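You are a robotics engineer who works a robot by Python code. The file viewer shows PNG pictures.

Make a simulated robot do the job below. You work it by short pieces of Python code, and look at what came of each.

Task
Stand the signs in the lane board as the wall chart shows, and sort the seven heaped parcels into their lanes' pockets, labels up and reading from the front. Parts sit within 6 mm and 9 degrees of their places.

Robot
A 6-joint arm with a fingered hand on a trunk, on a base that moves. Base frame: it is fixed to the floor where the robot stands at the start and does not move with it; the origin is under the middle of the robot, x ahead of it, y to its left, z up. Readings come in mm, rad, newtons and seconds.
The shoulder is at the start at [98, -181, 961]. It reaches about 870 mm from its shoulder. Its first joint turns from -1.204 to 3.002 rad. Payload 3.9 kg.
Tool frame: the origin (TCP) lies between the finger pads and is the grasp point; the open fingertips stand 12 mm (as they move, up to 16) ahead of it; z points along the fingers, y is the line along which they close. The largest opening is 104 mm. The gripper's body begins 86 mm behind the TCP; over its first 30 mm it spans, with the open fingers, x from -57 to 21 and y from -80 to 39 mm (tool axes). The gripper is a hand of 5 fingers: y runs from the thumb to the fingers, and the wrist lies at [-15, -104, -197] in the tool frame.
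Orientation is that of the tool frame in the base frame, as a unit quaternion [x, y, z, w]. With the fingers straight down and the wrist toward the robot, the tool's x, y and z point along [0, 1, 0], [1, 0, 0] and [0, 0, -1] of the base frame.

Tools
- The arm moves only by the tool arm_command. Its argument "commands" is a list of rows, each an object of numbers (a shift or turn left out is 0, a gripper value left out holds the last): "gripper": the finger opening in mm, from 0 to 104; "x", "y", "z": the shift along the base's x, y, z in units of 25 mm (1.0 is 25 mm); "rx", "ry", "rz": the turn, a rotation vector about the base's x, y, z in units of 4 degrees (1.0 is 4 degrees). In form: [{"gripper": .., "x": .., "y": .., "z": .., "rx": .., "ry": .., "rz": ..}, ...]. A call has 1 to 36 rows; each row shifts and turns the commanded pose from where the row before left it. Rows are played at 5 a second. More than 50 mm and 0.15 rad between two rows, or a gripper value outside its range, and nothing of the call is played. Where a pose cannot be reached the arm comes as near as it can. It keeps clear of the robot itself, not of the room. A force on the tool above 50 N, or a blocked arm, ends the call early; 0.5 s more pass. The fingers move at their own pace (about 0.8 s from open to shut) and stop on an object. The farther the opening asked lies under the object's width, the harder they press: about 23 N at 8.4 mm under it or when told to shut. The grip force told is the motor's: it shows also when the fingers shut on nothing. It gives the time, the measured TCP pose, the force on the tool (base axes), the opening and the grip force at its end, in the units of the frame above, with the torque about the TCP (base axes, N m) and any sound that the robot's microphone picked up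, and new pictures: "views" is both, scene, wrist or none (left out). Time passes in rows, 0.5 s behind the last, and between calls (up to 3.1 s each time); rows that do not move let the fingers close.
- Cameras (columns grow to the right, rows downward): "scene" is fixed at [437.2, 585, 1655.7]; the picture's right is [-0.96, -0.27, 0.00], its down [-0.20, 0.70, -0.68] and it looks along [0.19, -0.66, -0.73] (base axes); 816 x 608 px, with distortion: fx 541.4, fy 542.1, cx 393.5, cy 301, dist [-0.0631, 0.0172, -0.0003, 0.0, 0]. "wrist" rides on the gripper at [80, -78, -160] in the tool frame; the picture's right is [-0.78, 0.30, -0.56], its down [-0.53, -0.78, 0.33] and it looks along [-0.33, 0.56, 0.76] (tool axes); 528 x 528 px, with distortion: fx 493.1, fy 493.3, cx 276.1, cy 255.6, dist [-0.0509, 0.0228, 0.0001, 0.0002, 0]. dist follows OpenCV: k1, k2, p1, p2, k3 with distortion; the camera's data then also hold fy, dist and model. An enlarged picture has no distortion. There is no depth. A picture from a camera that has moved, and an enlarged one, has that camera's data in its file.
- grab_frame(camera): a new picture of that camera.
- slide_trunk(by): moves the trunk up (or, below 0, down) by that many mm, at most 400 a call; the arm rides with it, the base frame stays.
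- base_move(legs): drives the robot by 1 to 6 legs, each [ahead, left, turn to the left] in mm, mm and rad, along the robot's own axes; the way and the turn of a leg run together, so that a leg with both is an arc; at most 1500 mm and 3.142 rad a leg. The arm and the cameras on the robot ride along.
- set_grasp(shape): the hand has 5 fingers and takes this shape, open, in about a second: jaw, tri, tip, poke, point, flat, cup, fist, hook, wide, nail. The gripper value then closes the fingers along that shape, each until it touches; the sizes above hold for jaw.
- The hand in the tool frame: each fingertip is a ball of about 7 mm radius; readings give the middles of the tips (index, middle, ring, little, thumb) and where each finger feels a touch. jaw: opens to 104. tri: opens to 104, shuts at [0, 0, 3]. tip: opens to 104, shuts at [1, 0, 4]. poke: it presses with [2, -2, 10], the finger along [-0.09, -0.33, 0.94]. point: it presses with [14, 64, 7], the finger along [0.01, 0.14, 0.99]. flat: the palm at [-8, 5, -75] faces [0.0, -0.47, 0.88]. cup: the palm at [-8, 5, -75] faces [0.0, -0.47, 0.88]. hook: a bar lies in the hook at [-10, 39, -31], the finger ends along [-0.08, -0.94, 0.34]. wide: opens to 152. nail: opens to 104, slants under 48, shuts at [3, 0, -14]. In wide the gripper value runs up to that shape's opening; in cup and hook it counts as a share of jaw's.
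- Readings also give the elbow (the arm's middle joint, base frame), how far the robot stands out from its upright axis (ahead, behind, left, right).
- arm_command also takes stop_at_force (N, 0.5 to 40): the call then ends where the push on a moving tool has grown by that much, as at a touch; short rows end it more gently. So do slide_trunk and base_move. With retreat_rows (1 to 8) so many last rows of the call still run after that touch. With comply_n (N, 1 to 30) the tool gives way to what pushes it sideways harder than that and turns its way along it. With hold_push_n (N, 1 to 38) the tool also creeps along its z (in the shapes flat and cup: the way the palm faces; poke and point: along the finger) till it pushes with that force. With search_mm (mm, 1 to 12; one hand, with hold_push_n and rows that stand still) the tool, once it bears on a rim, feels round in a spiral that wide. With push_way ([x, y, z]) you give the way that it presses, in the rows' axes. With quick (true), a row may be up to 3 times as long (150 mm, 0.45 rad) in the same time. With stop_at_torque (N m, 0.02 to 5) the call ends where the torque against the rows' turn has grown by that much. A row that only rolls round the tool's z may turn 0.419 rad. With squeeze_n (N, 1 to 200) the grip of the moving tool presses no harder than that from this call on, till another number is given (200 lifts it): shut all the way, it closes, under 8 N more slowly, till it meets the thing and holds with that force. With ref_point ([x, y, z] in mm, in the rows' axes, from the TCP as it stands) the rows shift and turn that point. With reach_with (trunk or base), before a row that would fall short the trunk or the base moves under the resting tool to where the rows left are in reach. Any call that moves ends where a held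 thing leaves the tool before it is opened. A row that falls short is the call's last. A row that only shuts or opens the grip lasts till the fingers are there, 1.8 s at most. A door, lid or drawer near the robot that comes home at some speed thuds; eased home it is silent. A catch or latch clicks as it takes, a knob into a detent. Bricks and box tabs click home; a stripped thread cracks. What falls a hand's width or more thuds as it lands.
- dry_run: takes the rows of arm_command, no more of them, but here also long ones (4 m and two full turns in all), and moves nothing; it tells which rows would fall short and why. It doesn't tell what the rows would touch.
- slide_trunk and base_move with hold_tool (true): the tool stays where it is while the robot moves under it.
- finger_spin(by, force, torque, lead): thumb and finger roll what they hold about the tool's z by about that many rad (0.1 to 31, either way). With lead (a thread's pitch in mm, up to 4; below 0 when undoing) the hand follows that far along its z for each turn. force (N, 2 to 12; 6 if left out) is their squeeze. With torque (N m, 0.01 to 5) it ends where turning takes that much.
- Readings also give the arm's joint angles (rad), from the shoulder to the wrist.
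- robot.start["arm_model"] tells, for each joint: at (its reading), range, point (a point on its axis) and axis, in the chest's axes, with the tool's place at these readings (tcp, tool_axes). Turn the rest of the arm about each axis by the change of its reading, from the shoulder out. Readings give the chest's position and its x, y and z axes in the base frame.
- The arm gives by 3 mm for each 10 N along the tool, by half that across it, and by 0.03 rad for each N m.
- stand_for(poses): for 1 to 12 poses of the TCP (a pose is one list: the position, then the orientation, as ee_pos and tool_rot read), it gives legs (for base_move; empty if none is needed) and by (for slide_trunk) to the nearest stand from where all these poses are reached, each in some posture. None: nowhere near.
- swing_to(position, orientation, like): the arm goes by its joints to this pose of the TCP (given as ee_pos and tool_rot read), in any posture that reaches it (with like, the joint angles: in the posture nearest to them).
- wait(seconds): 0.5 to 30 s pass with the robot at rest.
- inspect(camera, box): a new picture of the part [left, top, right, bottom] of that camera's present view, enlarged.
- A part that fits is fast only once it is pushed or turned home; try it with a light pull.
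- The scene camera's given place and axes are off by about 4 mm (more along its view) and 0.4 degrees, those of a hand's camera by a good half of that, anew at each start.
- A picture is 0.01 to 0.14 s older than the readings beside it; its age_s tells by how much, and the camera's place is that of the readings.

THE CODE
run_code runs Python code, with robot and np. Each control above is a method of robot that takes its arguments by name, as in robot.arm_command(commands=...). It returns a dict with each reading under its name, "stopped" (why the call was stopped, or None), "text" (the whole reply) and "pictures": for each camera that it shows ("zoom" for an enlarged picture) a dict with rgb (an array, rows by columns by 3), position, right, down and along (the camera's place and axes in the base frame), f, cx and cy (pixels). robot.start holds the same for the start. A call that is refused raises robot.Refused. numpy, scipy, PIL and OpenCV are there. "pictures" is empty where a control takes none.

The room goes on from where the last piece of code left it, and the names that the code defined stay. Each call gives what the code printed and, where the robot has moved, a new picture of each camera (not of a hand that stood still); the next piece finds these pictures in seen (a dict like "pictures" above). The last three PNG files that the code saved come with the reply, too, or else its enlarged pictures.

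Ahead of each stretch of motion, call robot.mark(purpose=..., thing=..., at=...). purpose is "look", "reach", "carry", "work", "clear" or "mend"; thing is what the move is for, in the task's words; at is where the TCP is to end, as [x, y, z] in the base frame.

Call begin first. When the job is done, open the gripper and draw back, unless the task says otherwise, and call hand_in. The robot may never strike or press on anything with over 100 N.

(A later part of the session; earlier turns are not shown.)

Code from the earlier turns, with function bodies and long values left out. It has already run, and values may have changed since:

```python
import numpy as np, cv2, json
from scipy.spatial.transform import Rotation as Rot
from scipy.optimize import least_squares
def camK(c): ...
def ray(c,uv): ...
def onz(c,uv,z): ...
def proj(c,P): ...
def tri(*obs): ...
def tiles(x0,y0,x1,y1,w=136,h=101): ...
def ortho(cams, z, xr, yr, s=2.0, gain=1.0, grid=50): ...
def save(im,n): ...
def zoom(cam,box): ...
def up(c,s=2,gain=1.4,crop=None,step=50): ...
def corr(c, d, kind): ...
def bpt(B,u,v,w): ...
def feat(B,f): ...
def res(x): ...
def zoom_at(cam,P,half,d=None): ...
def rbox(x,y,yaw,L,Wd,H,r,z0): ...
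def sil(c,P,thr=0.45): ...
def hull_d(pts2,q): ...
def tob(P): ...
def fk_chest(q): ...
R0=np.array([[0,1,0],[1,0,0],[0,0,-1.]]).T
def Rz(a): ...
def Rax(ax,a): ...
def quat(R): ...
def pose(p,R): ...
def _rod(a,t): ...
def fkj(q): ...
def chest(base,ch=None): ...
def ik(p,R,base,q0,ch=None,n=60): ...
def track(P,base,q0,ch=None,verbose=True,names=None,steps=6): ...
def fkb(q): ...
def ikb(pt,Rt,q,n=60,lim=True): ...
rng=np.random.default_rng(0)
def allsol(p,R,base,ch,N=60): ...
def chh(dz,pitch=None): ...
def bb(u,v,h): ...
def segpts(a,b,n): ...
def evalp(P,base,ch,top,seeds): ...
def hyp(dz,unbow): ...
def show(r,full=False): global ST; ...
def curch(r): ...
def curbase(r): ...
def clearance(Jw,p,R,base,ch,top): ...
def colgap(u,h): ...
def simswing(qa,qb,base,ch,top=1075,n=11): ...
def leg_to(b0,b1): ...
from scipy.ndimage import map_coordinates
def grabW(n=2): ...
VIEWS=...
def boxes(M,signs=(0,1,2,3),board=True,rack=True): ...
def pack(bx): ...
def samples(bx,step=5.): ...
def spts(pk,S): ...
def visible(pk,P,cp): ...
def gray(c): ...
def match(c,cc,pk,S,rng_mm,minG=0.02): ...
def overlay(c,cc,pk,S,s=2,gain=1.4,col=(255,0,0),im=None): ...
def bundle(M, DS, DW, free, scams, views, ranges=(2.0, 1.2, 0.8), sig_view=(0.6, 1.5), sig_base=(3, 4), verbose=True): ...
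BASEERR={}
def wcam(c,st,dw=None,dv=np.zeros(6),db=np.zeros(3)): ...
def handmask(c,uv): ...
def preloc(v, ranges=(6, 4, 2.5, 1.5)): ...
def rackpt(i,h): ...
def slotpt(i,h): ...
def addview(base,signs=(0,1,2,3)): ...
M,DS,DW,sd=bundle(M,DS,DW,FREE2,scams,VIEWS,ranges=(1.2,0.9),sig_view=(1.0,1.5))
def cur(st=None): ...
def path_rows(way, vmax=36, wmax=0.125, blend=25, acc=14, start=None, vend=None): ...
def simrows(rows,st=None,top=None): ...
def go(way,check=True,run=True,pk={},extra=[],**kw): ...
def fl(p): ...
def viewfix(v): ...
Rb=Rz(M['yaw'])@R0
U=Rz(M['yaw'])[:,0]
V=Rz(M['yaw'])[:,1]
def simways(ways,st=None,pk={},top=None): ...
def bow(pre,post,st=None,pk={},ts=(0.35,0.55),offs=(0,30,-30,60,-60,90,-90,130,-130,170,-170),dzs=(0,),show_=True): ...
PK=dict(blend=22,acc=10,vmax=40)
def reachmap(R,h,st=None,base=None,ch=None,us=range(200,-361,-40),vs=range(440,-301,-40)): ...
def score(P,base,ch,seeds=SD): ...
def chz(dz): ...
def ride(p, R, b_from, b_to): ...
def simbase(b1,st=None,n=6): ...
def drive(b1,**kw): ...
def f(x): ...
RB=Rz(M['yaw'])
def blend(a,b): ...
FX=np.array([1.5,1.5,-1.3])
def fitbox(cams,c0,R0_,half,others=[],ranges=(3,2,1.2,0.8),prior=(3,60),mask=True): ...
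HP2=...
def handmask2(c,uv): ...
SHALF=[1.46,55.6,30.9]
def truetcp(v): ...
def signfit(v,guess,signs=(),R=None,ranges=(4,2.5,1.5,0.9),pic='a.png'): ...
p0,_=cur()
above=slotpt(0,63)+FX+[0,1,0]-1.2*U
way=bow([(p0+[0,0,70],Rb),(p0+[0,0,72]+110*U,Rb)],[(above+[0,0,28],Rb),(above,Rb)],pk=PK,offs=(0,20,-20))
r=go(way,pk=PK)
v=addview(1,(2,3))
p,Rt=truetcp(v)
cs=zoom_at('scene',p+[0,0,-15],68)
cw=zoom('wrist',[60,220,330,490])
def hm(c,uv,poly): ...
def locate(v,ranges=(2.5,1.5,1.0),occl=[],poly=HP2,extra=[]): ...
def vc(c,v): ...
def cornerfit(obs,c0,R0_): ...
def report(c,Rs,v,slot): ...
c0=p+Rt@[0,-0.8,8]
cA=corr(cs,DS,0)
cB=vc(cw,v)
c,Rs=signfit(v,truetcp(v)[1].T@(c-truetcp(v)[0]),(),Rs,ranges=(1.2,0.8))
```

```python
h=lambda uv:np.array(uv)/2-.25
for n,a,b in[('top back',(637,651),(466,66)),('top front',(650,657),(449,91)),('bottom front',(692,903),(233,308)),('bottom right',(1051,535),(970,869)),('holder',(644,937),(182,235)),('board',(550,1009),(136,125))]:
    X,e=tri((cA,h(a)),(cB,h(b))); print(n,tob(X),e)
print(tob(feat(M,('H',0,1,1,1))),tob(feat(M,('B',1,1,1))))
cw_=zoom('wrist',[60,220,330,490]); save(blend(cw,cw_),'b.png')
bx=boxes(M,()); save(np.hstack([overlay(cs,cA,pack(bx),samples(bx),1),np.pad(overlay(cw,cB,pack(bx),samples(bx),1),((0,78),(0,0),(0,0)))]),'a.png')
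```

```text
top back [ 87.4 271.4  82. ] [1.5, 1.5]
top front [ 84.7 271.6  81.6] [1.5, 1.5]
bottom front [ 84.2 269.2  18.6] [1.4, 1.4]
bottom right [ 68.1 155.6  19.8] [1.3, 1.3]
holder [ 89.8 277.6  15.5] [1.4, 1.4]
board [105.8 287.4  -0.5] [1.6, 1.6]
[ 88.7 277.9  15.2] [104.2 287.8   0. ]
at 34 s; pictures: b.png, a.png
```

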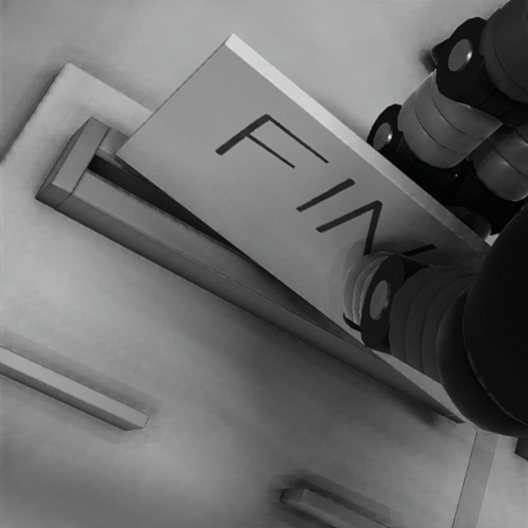

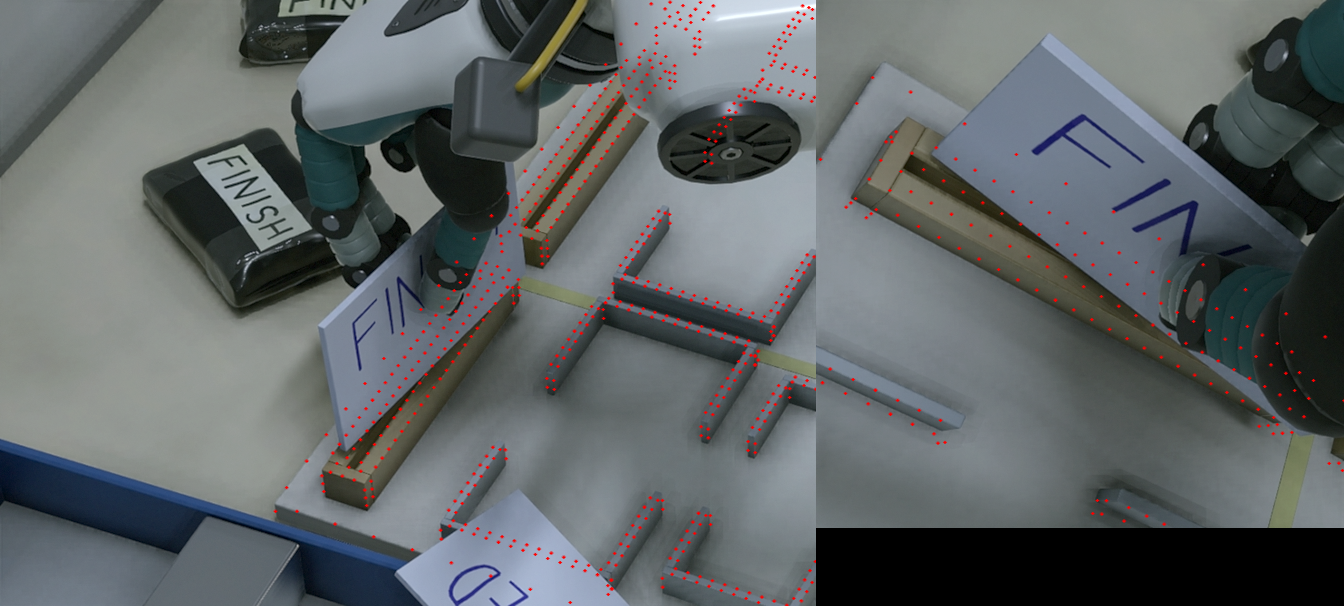

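```python
def grads(c):
    if 'gr' not in c:
        g=gray(c); gx=cv2.Sobel(g,cv2.CV_32F,1,0,ksize=3)/8; gy=cv2.Sobel(g,cv2.CV_32F,0,1,ksize=3)/8
        c['gr']=np.dstack([(gx*gx).mean(2),(gx*gy).mean(2),(gy*gy).mean(2)])
    return c['gr']
def coarse(cams,pk,S,span=6,step=0.6,masks=None,axes=np.eye(3),zspan=None):
    # shift of the model that best explains the edges
    g=np.arange(-span,span+.01,step); gz=np.arange(-(zspan or span),(zspan or span)+.01,step); D=np.array(np.meshgrid(g,g,gz,indexing='ij')).reshape(3,-1).T@axes.T; tot=np.zeros(len(D)); P,E=spts(pk,S); N=0
    for i,(c,cc) in enumerate(cams):
        H,Wd=c['rgb'].shape[:2]; cp=camK(cc)[3]; uv=proj(cc,P); dep=(P-cp)@camK(cc)[2][2]
        k=np.where((dep>30)&(uv[:,0]>5)&(uv[:,0]<Wd-5)&(uv[:,1]>5)&(uv[:,1]<H-5))[0]
        if len(k)==0: continue
        k=k[visible(pk,P[k],cp)]
        if masks and masks[i] is not None and len(k): k=k[~hm(c,uv[k],masks[i])]
        if len(k)==0: continue
        if len(k)>250: k=rng.choice(k,250,replace=False)
        t=proj(cc,P[k]+E[k])-uv[k]; t/=np.linalg.norm(t,axis=1,keepdims=True); n=np.c_[-t[:,1],t[:,0]]
        Jn=np.stack([((proj(cc,P[k]+e)-uv[k])*n).sum(1) for e in np.eye(3)],1); so=D@Jn.T; m=int(np.abs(so).max())+3; s=np.arange(-m,m+1)
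        X=uv[k][:,None]+n[:,None]*s[None,:,None]; G=grads(c); T=[map_coordinates(G[...,j],[X[...,1],X[...,0]],order=1) for j in range(3)]
        prof=np.sqrt(np.maximum(T[0]*n[:,:1]**2+2*T[1]*n[:,:1]*n[:,1:]+T[2]*n[:,1:]**2,0)); prof=np.minimum(prof,0.05)
        from scipy.ndimage import gaussian_filter1d
        prof=gaussian_filter1d(prof,max(0.7,0.3*np.median(c['f']/dep[k])),axis=1)
        tot+=prof[np.arange(len(k))[None],np.round(so).astype(int)+m].sum(1); N+=len(k)
    i=tot.argmax(); far=np.linalg.norm(D-D[i],axis=1)>2.5
    return D[i],round(float(tot[far].max()/tot[i]),2),N
def locate2(v,occl=[],poly=HP2,span=6,extra=[]):
    v['d']=v.get('d0',np.zeros(6)).copy(); bx=boxes(M,tuple(v.get('signs',())))+extra; S=samples(bx,3.)
    d,amb,N=coarse([(c,vc(c,v)) for c in v['cams']],pack(bx+occl),S,span,step=span/10,masks=[poly]*len(v['cams'])); v['d'][:3]-=d; print('coarse',-d,amb,N,end=' ')
    return locate(v,(1.0,0.7),occl,poly,extra)
locate2(v,occl=[(c,np.array([2.5,57,32]),Rs,'')]); print(viewfix(v))
cB=vc(cw,v)
c,Rs=cornerfit([(cA,(1,1,1),(637,651)),(cA,(-1,1,1),(650,657)),(cA,(-1,1,-1),(692,903)),(cA,(1,1,-1),(680,899)),(cA,(-1,-1,-1),(1051,535)),(cB,(1,1,1),(466,66)),(cB,(-1,1,1),(449,91)),(cB,(-1,1,-1),(233,308))],c0,RB)
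report(c,Rs,v,0)
c,Rs=signfit(v,truetcp(v)[1].T@(c-truetcp(v)[0]),(),Rs,ranges=(1.0,0.7)); report(c,Rs,v,0)
```

```text
coarse [-3.6 -1.2  1.8] 0.95 259 view [-3.5 -1.   1.7  0.5  0.2 -0.3] 255 0.15
[ 4.3  2.2 -1.7]
corner res [-0.1 -0.   0.   0.   0.9 -0.6  0.5 -1.6 -0.9  2.1 -0.2  0.2 -0.7 -0.9  1.   0.6]
sign in tool [-1.8 -1.7 10. ] tilt uvw [-2.2  0.9 -9. ]
  bottom corner 1 rel. slot mouth (u,v,w) [ 3.8 -2.5  3.8]
  bottom corner -1 rel. slot mouth (u,v,w) [-13.5  -1.1   8.2]
sign in tool [-1.3 -2.  10.4] tilt about u,v,w (deg) [-1.8  1.3 -9.5] uvw [ 75.3 215.8  51.7] (230, 0.09)
sign in tool [-1.3 -2.  10.4] tilt uvw [-1.8  1.3 -9.5]
  bottom corner 1 rel. slot mouth (u,v,w) [ 3.7 -1.8  3.8]
  bottom corner -1 rel. slot mouth (u,v,w) [-14.6  -0.2   7.5]
at 34 s; pictures: a.png
```

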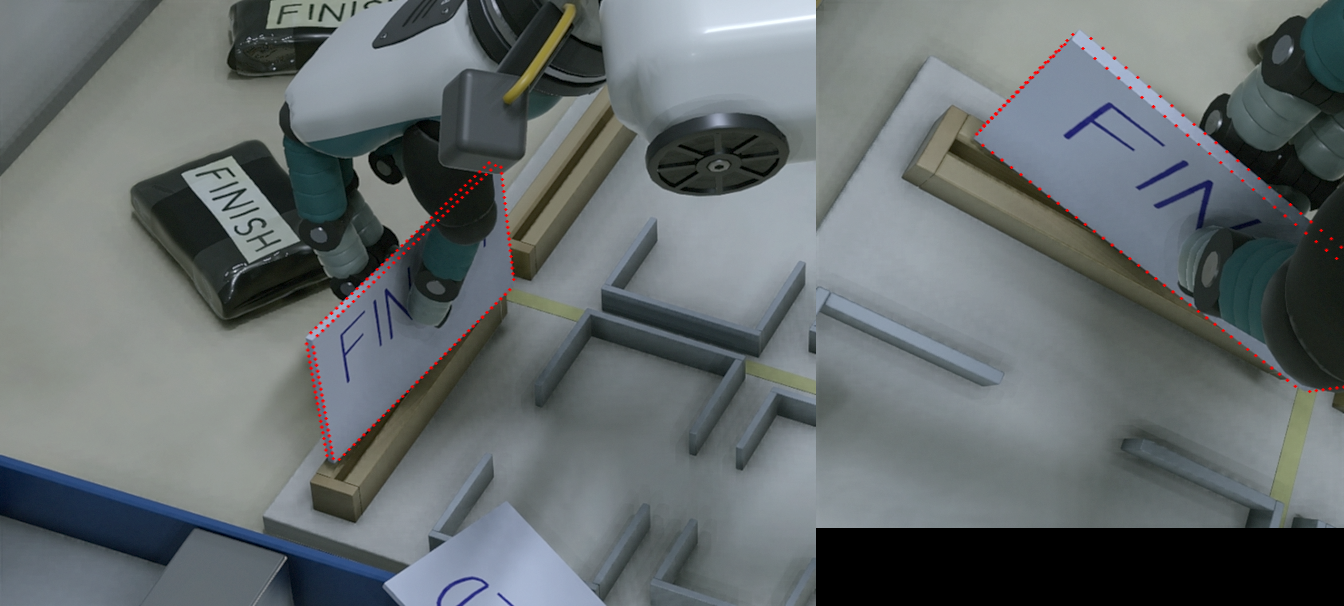

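```python
def align(c,Rs,v,slot,hmid,roll=None,dv=0,extra_yaw=0):
    p,Rt=truetcp(v); e=RB.T@Rs[:,1]; yaw=np.degrees(np.arctan2(-e[0],e[1])); rl=np.degrees(np.arcsin(e[2]))
    Rc=Rax(U,0 if roll is None else roll-rl)@Rz(-yaw+extra_yaw); b=c+Rs@[0,0,-SHALF[2]]
    pn=slotpt(slot,M['hh']+hmid)+dv*V-Rc@(b-p); return pn-p,Rc
def rel_rows(d,Rc,n=1,**k):
    rv=np.degrees(Rot.from_matrix(Rc).as_rotvec())/4/n; d=np.array(d)/25/n
    return [dict(x=float(d[0]),y=float(d[1]),z=float(d[2]),rx=float(rv[0]),ry=float(rv[1]),rz=float(rv[2]),**k) for i in range(n)]
def look_sign(inhand,slot,span=4,signs=(),extra=[]):
    global v,c,Rs
    d0=VIEWS[-1]['d'].copy() if VIEWS[-1]['base']==BASE else np.zeros(6); d0[3:]=0
    v=dict(cams=grabW(),st={k:a for k,a in ST.items() if k!='pictures'},base=BASE,signs=signs,d0=d0,d=d0.copy()); VIEWS.append(v)
    p,Rt=truetcp(v); locate2(v,occl=[(p+Rt@inhand[0],np.array([4,58,33]),Rt@inhand[1],'')],span=span,extra=extra)
    p,Rt=truetcp(v); cs=zoom_at('scene',p+Rt@inhand[0],68); cw=zoom('wrist',[30,200,330,500]); cams=[(cs,corr(cs,DS,0),0),(cw,vc(cw,v),1)]; oth=boxes(M,signs)+extra
    best=None
    for dy in(0,-2.5,2.5,-5,5,-8,8,-11,-14):
        R_=Rz(dy)@Rt@inhand[1]; c_=p+Rt@inhand[0]; S=samples([(c_,np.array(SHALF),R_,'sign')],3.)
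        d,amb,N=coarse([(a,b) for a,b,_ in cams],pack([(c_,np.array(SHALF),R_,'sign')]+oth),S,3,0.5,[None,HP2],zspan=4)
        c1,R1,q,S=fitbox(cams,c_+d,R_,SHALF,oth,(1.5,1.0,0.7)); sc=q[0]/(q[1]+0.15)
        if best is None or sc>best[0]: best=(sc,c1,R1,q)
    _,c,Rs,q=best; pk=pack([(c,np.array(SHALF),Rs,'')]+oth); print(q)
    a=overlay(cs,cams[0][1],pk,S,1); b=overlay(cw,cams[1][1],pk,S,1); bx=boxes(M,()); b=overlay(cw,cams[1][1],pack(bx+[(c,np.array(SHALF),Rs,'')]),samples(bx),1,col=(0,255,0),im=b)
    save(np.hstack([a,np.pad(b,((0,a.shape[0]-b.shape[0]),(0,0),(0,0)))]),'a.png'); report(c,Rs,v,slot); return (Rt.T@(c-p),Rt.T@Rs)
BASE=1
p,Rt=truetcp(v); IH=(Rt.T@(c-p),Rt.T@Rs)
d,Rc=align(c,Rs,v,0,4.0); print(d)
r=show(robot.arm_command(commands=rel_rows(d,Rc,3))); print(r['fingertips'])
IH=look_sign(IH,0)
```

```text
[ 5.2  0.7 -1.7]
t 34.9 stop None | p [792.4, -222.8, 869.0] F [0.0, -0.7, -0.2] w 0.0 ff 6.2 q [ 0.52  0.72  0.    0.85  0.35 -0.9   0.44]
    touch: [[10.2, 1.0, 3.8], [-8.3, -1.2, 4.8], -, -, [-1.0, -3.0, 2.9]]
    joints allow a turn about the tool's z of: [0.698, -0.524]
[[8.9, 6.2, 3.9], [-9.2, 2.9, 4.2], [-25.4, -4.3, -66.9], [-37.3, -6.1, -69.5], [-1.0, -7.3, 2.9]]
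coarse [ 0.4 -0.8 -1.2] 0.91 257 view [-3.3 -1.8  1.1  1.1  0.3  0.3] 259 0.13
(221, 0.1)
sign in tool [-0.4 -1.9  8.7] tilt uvw [-1.6  1.9  2.7]
  bottom corner 1 rel. slot mouth (u,v,w) [-2.9  0.3  3. ]
  bottom corner -1 rel. slot mouth (u,v,w) [2.3 0.4 6. ]
at 35 s; pictures: scene, wrist, a.png
```

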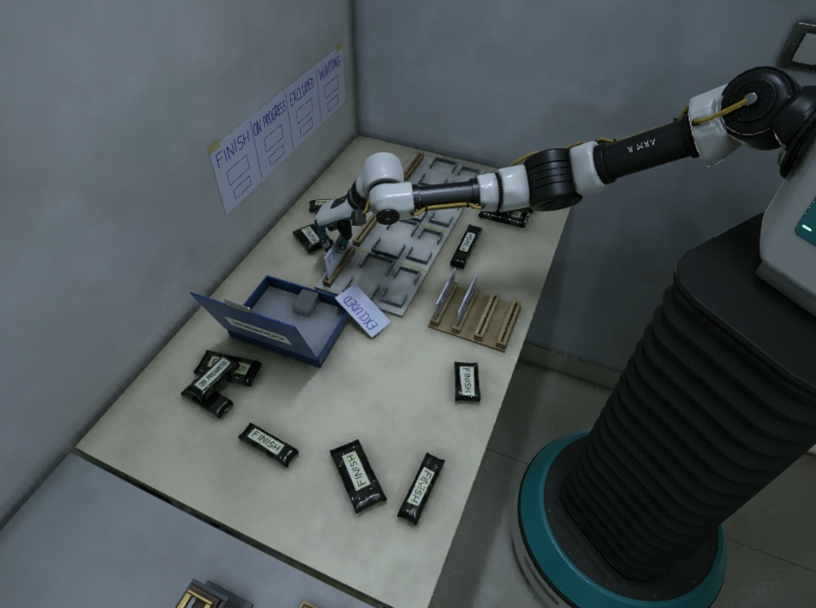

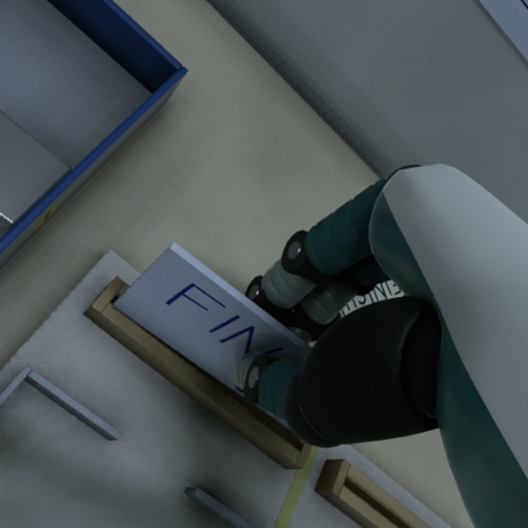

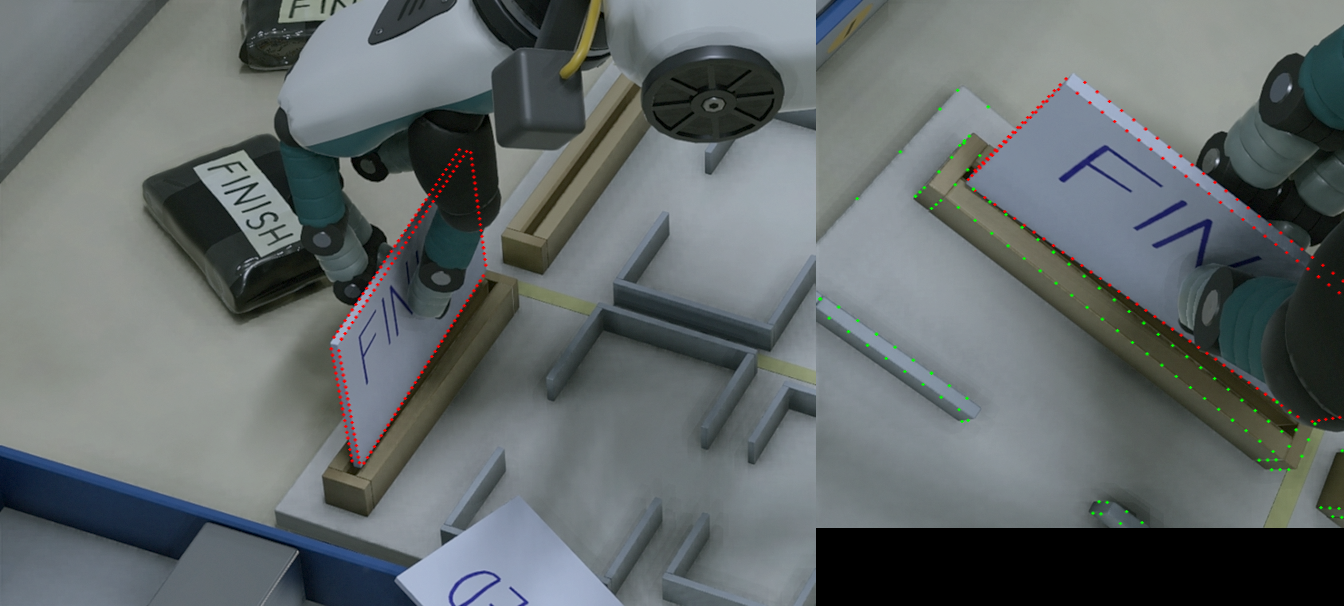

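```python
d,Rc=align(c,Rs,v,0,2.8); print(d)
rows=rel_rows(d,Rc,1)+[dict(z=-0.06)]*5
r=show(robot.arm_command(commands=rows,stop_at_force=2.5)); print(r['fingertips'])
IH=look_sign(IH,0)
```

```text
[ 0.3 -0.5 -1.7]
t 36.4 stop None | p [791.9, -223.9, 860.8] F [0.6, -0.3, -0.2] w 0.0 ff 6.2 q [ 0.53  0.7   0.    0.81  0.3  -0.89  0.49]
    touch: [[9.8, 1.0, 4.1], [-9.4, -0.7, 4.3], -, -, [-2.4, -3.1, 3.4]]
    joints allow a turn about the tool's z of: [0.698, -0.524]
[[8.9, 6.2, 3.9], [-9.2, 2.9, 4.2], [-25.4, -4.3, -66.9], [-37.3, -6.1, -69.5], [-1.0, -7.3, 2.9]]
coarse [0.8 1.6 0.4] 0.9 243 view [-2.5 -0.2  1.4  1.   0.4 -0.2] 240 0.14
(160, 0.1)
sign in tool [-1.2 -2.6  9.7] tilt uvw [-1.2  1.7  0.1]
  bottom corner 1 rel. slot mouth (u,v,w) [-0.6  0.2 -5.7]
  bottom corner -1 rel. slot mouth (u,v,w) [-0.5  0.2 -3.3]
at 36 s; pictures: scene, wrist, a.png
```

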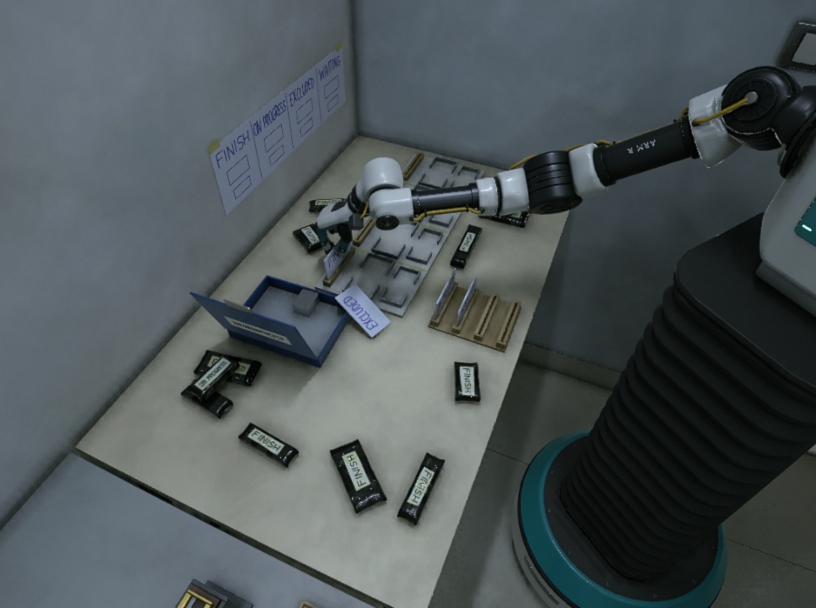

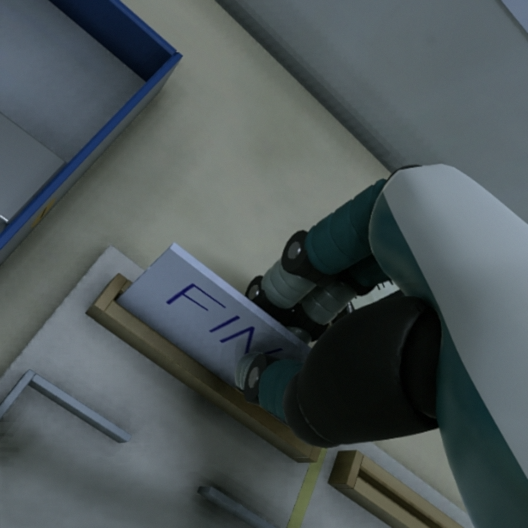

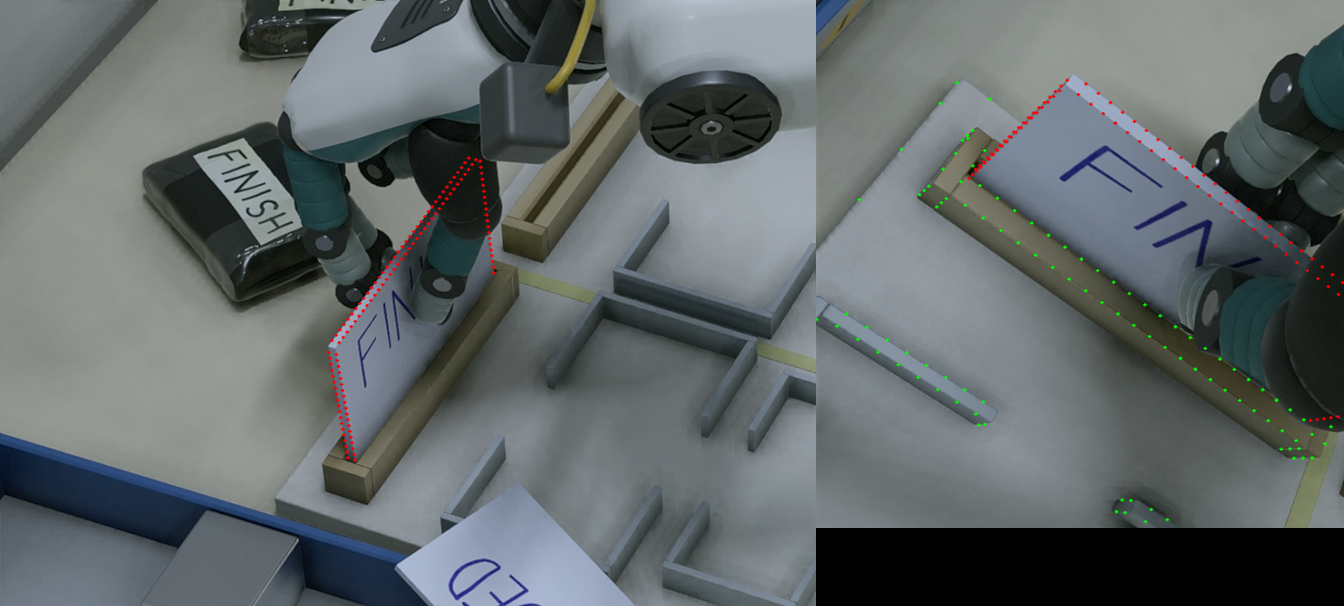

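```python
rows=rel_rows([0,0,-10],Rax(U,1.0),4)
r=show(robot.arm_command(commands=rows,stop_at_force=3))
robot.mark(purpose='clear',thing='FINISH sign',at=fl(cur()[0]+[0,0,55]))
r=show(robot.arm_command(commands=[dict(gripper=15)]))
c_=zoom_at('scene',slotpt(0,35),68); save(up(c_,1,1.5,step=0),'b.png')
if r['width']>10:
    tgt=rackpt(3,39)+[2.3,1.7,-1.3]+0.9*U; p0,R_=cur()
    robot.mark(purpose='reach',thing='ON PROGRESS sign',at=fl(tgt))
    r=go([(p0+[0,0,58],R_,15),(tgt+[0,0,62],Rb,15),(tgt+[0,0,20],Rb,15),(tgt,Rb,15)],pk=dict(blend=16,acc=10,vmax=40))
    v=dict(cams=grabW(),st={k:a for k,a in ST.items() if k!='pictures'},base=1,signs=(2,3)); VIEWS.append(v); locate2(v)
    print(viewfix(v),'err',RB.T@(rackpt(3,39)+viewfix(v)+0.7*U-cur()[0]))
    c_=zoom_at('scene',tgt,68); save(up(c_,1,1.5,step=0),'a.png')
```

```text
t 37.6 stop None | p [793.8, -222.8, 850.6] F [-0.6, 0.9, -0.8] w 0.0 ff 6.4 q [ 0.54  0.69  0.    0.77  0.31 -0.84  0.48]
    touch: [[10.0, 1.2, 4.0], [-8.7, -1.1, 3.7], -, -, [-1.9, -3.5, 2.8]]
    joints allow a turn about the tool's z of: [0.524, -0.524]
t 39.0 stop None | p [793.5, -222.8, 850.4] F [-0.8, -0.1, -1.0] w 15.3 ff 0.0 q [ 0.54  0.69  0.    0.77  0.31 -0.84  0.48]
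    mean force: [0.08, 0.18, 0.03]
    joints allow a turn about the tool's z of: [0.524, -0.524]
sim: n 13 err 0.0 margin 0.42 self 148 room 82 dq 0.27 q [-0.32  0.65  0.    1.94 -0.   -1.31  1.26]
t 42.7 stop None | p [538.9, -183.2, 846.4] F [0.2, -0.1, -0.5] w 15.4 ff 0.1 q [-0.34  0.66  0.    1.96  0.   -1.32  1.28]
    joints allow a turn about the tool's z of: [1.047, -1.571]
coarse [-1.2 -0.6  1.8] 0.87 687 view [-1.2 -0.4  1.7  1.2 -1.1  0.5] 894 0.13
[ 2.   1.7 -1.7] err [-0.2  1.5 -0.9]
at 43 s; pictures: scene, wrist, b.png, a.png
```

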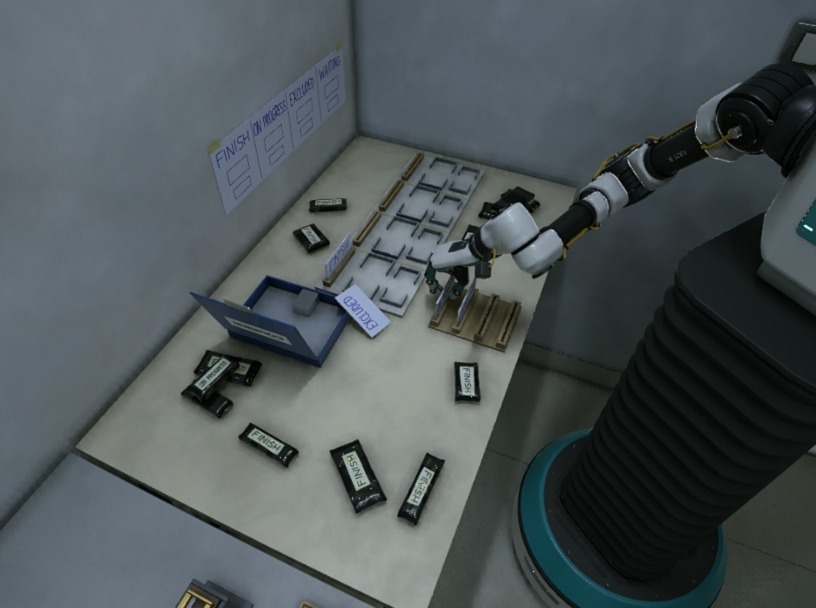

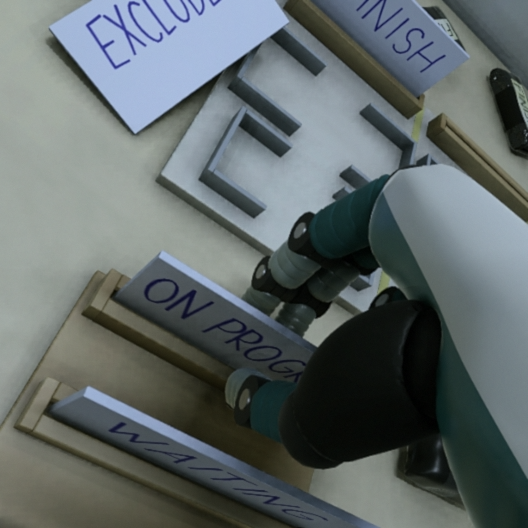

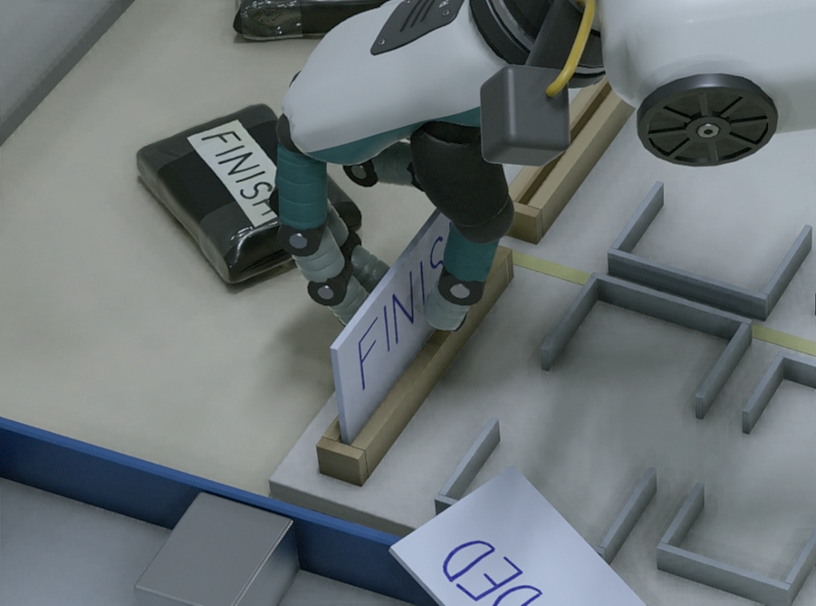

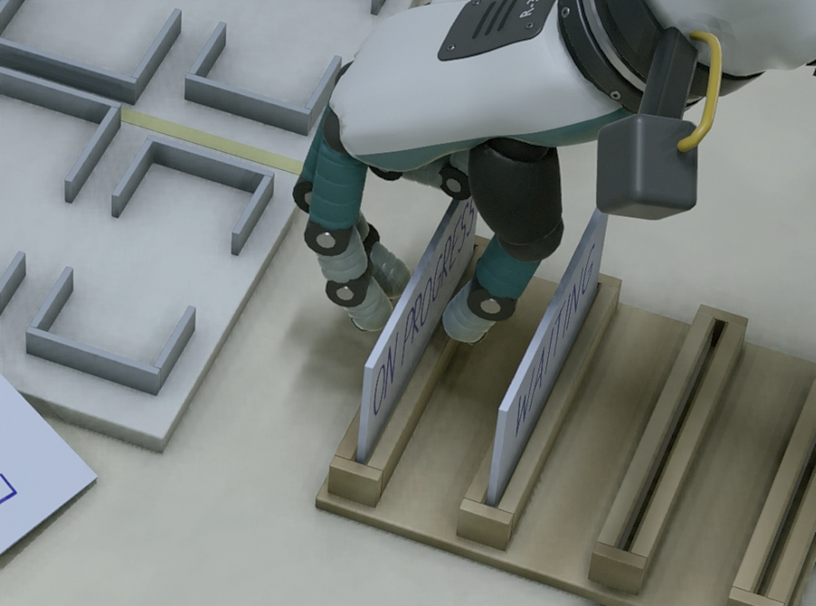

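```python
p0,_=cur(); FXs=np.array([3.6,1.6,-1.5])
above=slotpt(1,63)+FXs+1.5*U
robot.mark(purpose='carry',thing='ON PROGRESS sign',at=fl(slotpt(1,39)))
way=[(p0+[0,0,42],Rb),(bpt(M,-50,175,76)+FXs,Rb),(bpt(M,25,88,72)+FXs,Rb),(above+[0,0,4],Rb),(above,Rb)]
PK2=dict(blend=14,acc=10,vmax=36)
go(way,pk=PK2,run=False)
W_,q_=simways([way],pk=PK2); print(W_)
if W_[0,0]<1 and W_[0,1]>0.1:
    r=show(robot.arm_command(commands=[dict(gripper=0),dict(gripper=0)],squeeze_n=5.5))
    r=go(way,pk=PK2); print(r['fingertips'])
    VIEWS[-1]['d'][:3]=[-2.8,-0.5,1.5]
    IH=look_sign((np.array([0,-1.5,8]),R0.T),1)
```

```text
sim: n 13 err 0.0 margin 0.49 self 157 room 92 dq 0.22 q [ 0.19  0.97  0.    0.93  0.63 -0.81  0.59]
NOT RUN: every row is in reach
[[  0.    0.3 157.3  91.9   0.2  13. ]]
t 44.1 stop None | p [539.0, -183.1, 846.5] F [0.3, 0.2, -0.3] w 0.0 ff 5.6 q [-0.34  0.66  0.    1.96  0.   -1.32  1.28]
    mean force: [0.68, 0.15, 0.21]
    touch: [[9.4, -0.3, 5.0], [-8.5, -0.2, 4.4], -, -, [0.4, -2.8, 3.4]]
    joints allow a turn about the tool's z of: [1.047, -1.571]
sim: n 13 err 0.0 margin 0.49 self 157 room 92 dq 0.23 q [ 0.19  0.97  0.    0.93  0.63 -0.81  0.59]
t 47.9 stop None | p [769.1, -366.9, 872.1] F [0.5, -0.2, 0.2] w 0.0 ff 5.7 q [ 0.13  0.99  0.    1.    0.62 -0.82  0.65]
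    touch: [[9.0, 0.7, 4.3], [-8.1, 1.4, 3.5], -, -, [0.2, -2.1, 2.7]]
    joints allow a turn about the tool's z of: [0.873, -0.524]
[[9.7, 6.3, 4.7], [-9.5, 7.8, 4.4], [-25.4, -4.8, -64.6], [-36.9, -6.0, -70.0], [0.1, -8.2, 3.5]]
coarse [-0.4  2.   0.8] 0.94 305 view [-3.1  1.4  1.9  0.7  0.1  0.1] 287 0.13
(188, 0.1)
sign in tool [-0.7 -1.1  9.7] tilt uvw [ 2.6 -0.6  1.5]
  bottom corner 1 rel. slot mouth (u,v,w) [-2.2  3.8  9.8]
  bottom corner -1 rel. slot mouth (u,v,w) [0.8 3.9 4.8]
at 48 s; pictures: scene, wrist, a.png
```

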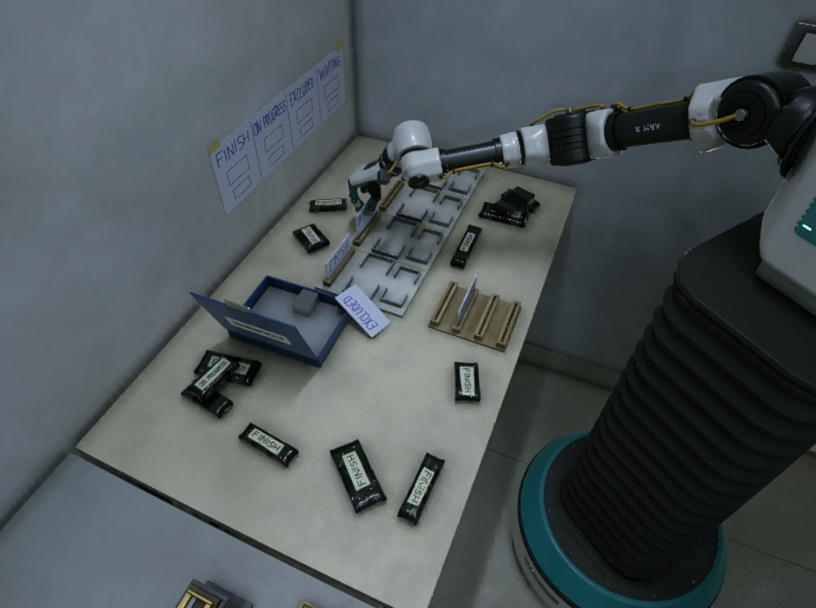

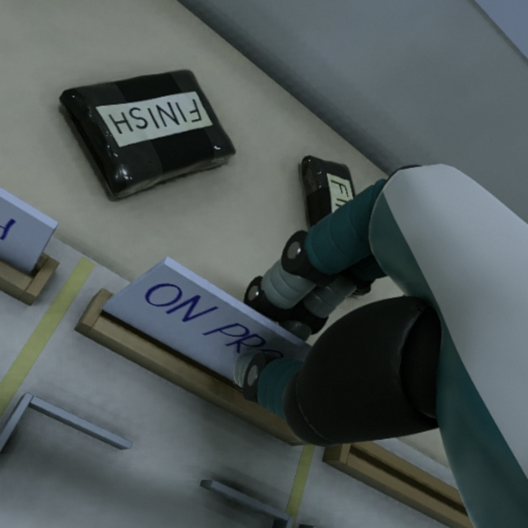

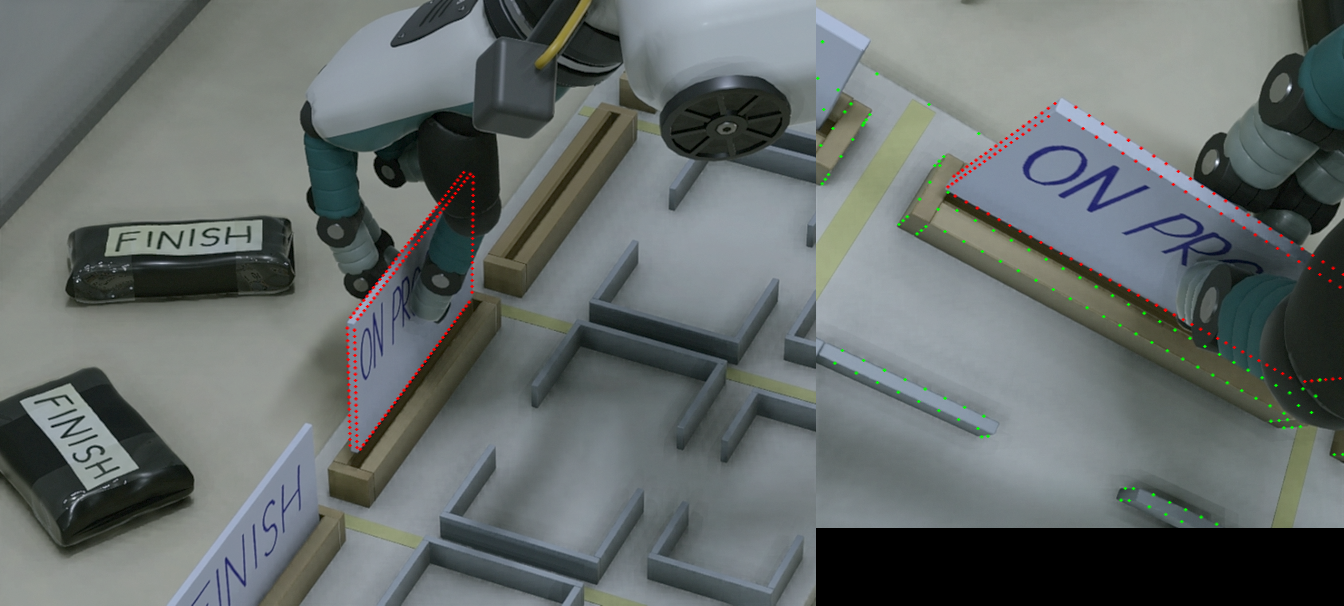

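```python
d,Rc=align(c,Rs,v,1,4.0,roll=1.3); print(d)
rows=rel_rows(d,Rc,2)+[dict(z=-0.06)]*6
r=show(robot.arm_command(commands=rows,stop_at_force=2.5)); print(r['fingertips'])
IH=look_sign(IH,1)
zs2=zoom('wrist',[40,40,380,380])
```

```text
[ 0.3 -3.  -3.3]
t 50.1 stop stopped in row 8: the force on the tool changed by as much as was asked; the commanded pose now lies on the row's line, as far along as the tool got | p [770.3, -370.5, 863.7] F [0.4, -0.6, 1.5] w 1.7 ff 5.4 q [ 0.17  0.96  0.    0.95  0.56 -0.82  0.65]
    touch: [[9.4, 1.3, 2.9], [-8.9, 1.3, 3.2], -, -, [0.9, -1.9, 2.9]]
    joints allow a turn about the tool's z of: [0.873, -0.524]
    stopped in row 8: the force on the tool changed by as much as was asked; the commanded pose now lies on the row's line, as far along as the tool got
[[9.7, 6.3, 4.7], [-8.5, 5.8, 3.5], [-24.7, -5.0, -65.0], [-36.9, -6.0, -70.0], [0.6, -7.4, 1.5]]
coarse [-0.8 -1.6  0.8] 0.94 268 view [-3.8 -0.2  2.2  0.4  0.3 -0.9] 248 0.13
(105, 0.17)
sign in tool [ 0.3 -4.3 12. ] tilt uvw [-0.3  0.4 -8.3]
  bottom corner 1 rel. slot mouth (u,v,w) [ 4.9 -2.7 -3.5]
  bottom corner -1 rel. slot mouth (u,v,w) [-11.3  -1.5  -2.7]
at 50 s; pictures: scene, wrist, a.png
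```

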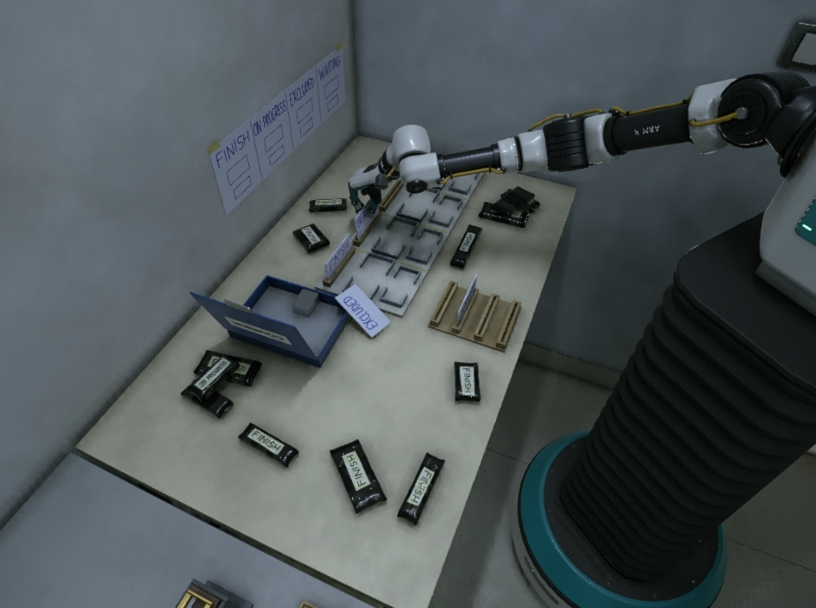

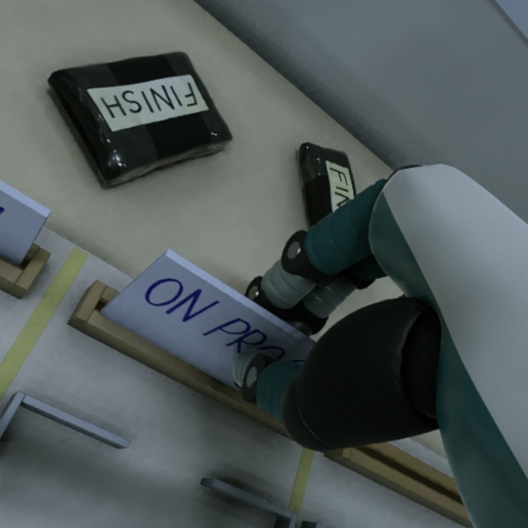

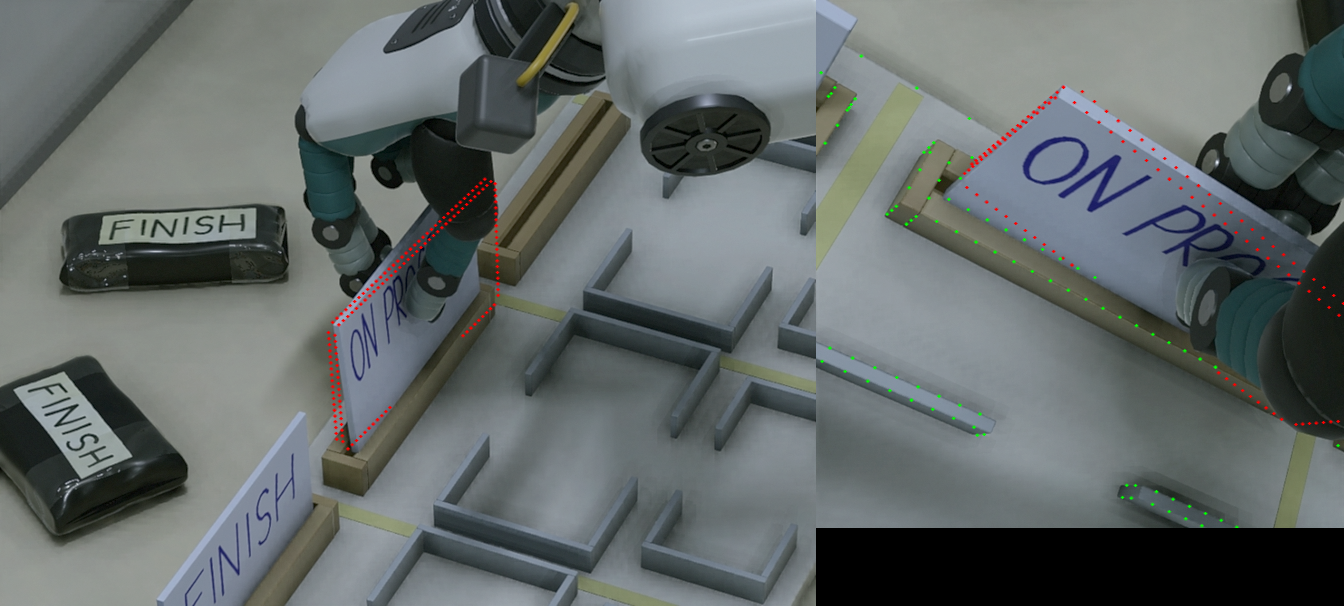

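```python
def refit_sign(inhand,slot,signs=(),extra=[],yaws=(0,-3,3,-6,6,-10),pitches=(0,4,-4,8,-8),rolls=(0,)):
    global c,Rs,cs,cw
    p,Rt=truetcp(v); cs=zoom_at('scene',p+Rt@inhand[0],68); cw=zoom('wrist',[30,200,330,500]); cams=[(cs,corr(cs,DS,0),0),(cw,vc(cw,v),1)]; oth=boxes(M,signs)+extra; best=[]
    for dy in yaws:
      for dp in pitches:
       for dr in rolls:
        Rd=Rz(dy)@Rax(V,dp)@Rax(U,dr); R_=Rd@Rt@inhand[1]; piv=p+Rt@[0,-1,4]; c_=piv+Rd@(p+Rt@inhand[0]-piv); S=samples([(c_,np.array(SHALF),R_,'sign')],3.)
        d,amb,N=coarse([(a,b) for a,b,_ in cams],pack([(c_,np.array(SHALF),R_,'sign')]+oth),S,2,0.5,[None,HP2],zspan=3)
        c1,R1,q,S=fitbox(cams,c_+d,R_,SHALF,oth,(1.5,1.0,0.7)); best.append((q[0]/(q[1]+0.15),c1,R1,q))
    best.sort(key=lambda b:-b[0]); _,c,Rs,q=best[0]; pk=pack([(c,np.array(SHALF),Rs,'')]+oth); print(q,[round(b[0]) for b in best[:6]])
    a=overlay(cs,cams[0][1],pk,S,2); b=overlay(cw,cams[1][1],pk,S,2); bx=boxes(M,()); b=overlay(cw,cams[1][1],pack(bx+[(c,np.array(SHALF),Rs,'')]),samples(bx),2,col=(0,255,0),im=b)
    save(np.hstack([a[80:1136,450:1200],b]),'a.png'); report(c,Rs,v,slot); return (Rt.T@(c-p),Rt.T@Rs)
IH=refit_sign((np.array([-0.7,-1.1,8]),R0.T),1)
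```

```text
(220, 0.1) [880, 557, 520, 511, 466, 461]
sign in tool [ 1.1 -1.9  9. ] tilt uvw [-0.1  4.  -0.6]
  bottom corner 1 rel. slot mouth (u,v,w) [-2.1 -1.1 -0.1]
  bottom corner -1 rel. slot mouth (u,v,w) [-3.4 -1.1  0.1]
at 50 s; pictures: a.png
```

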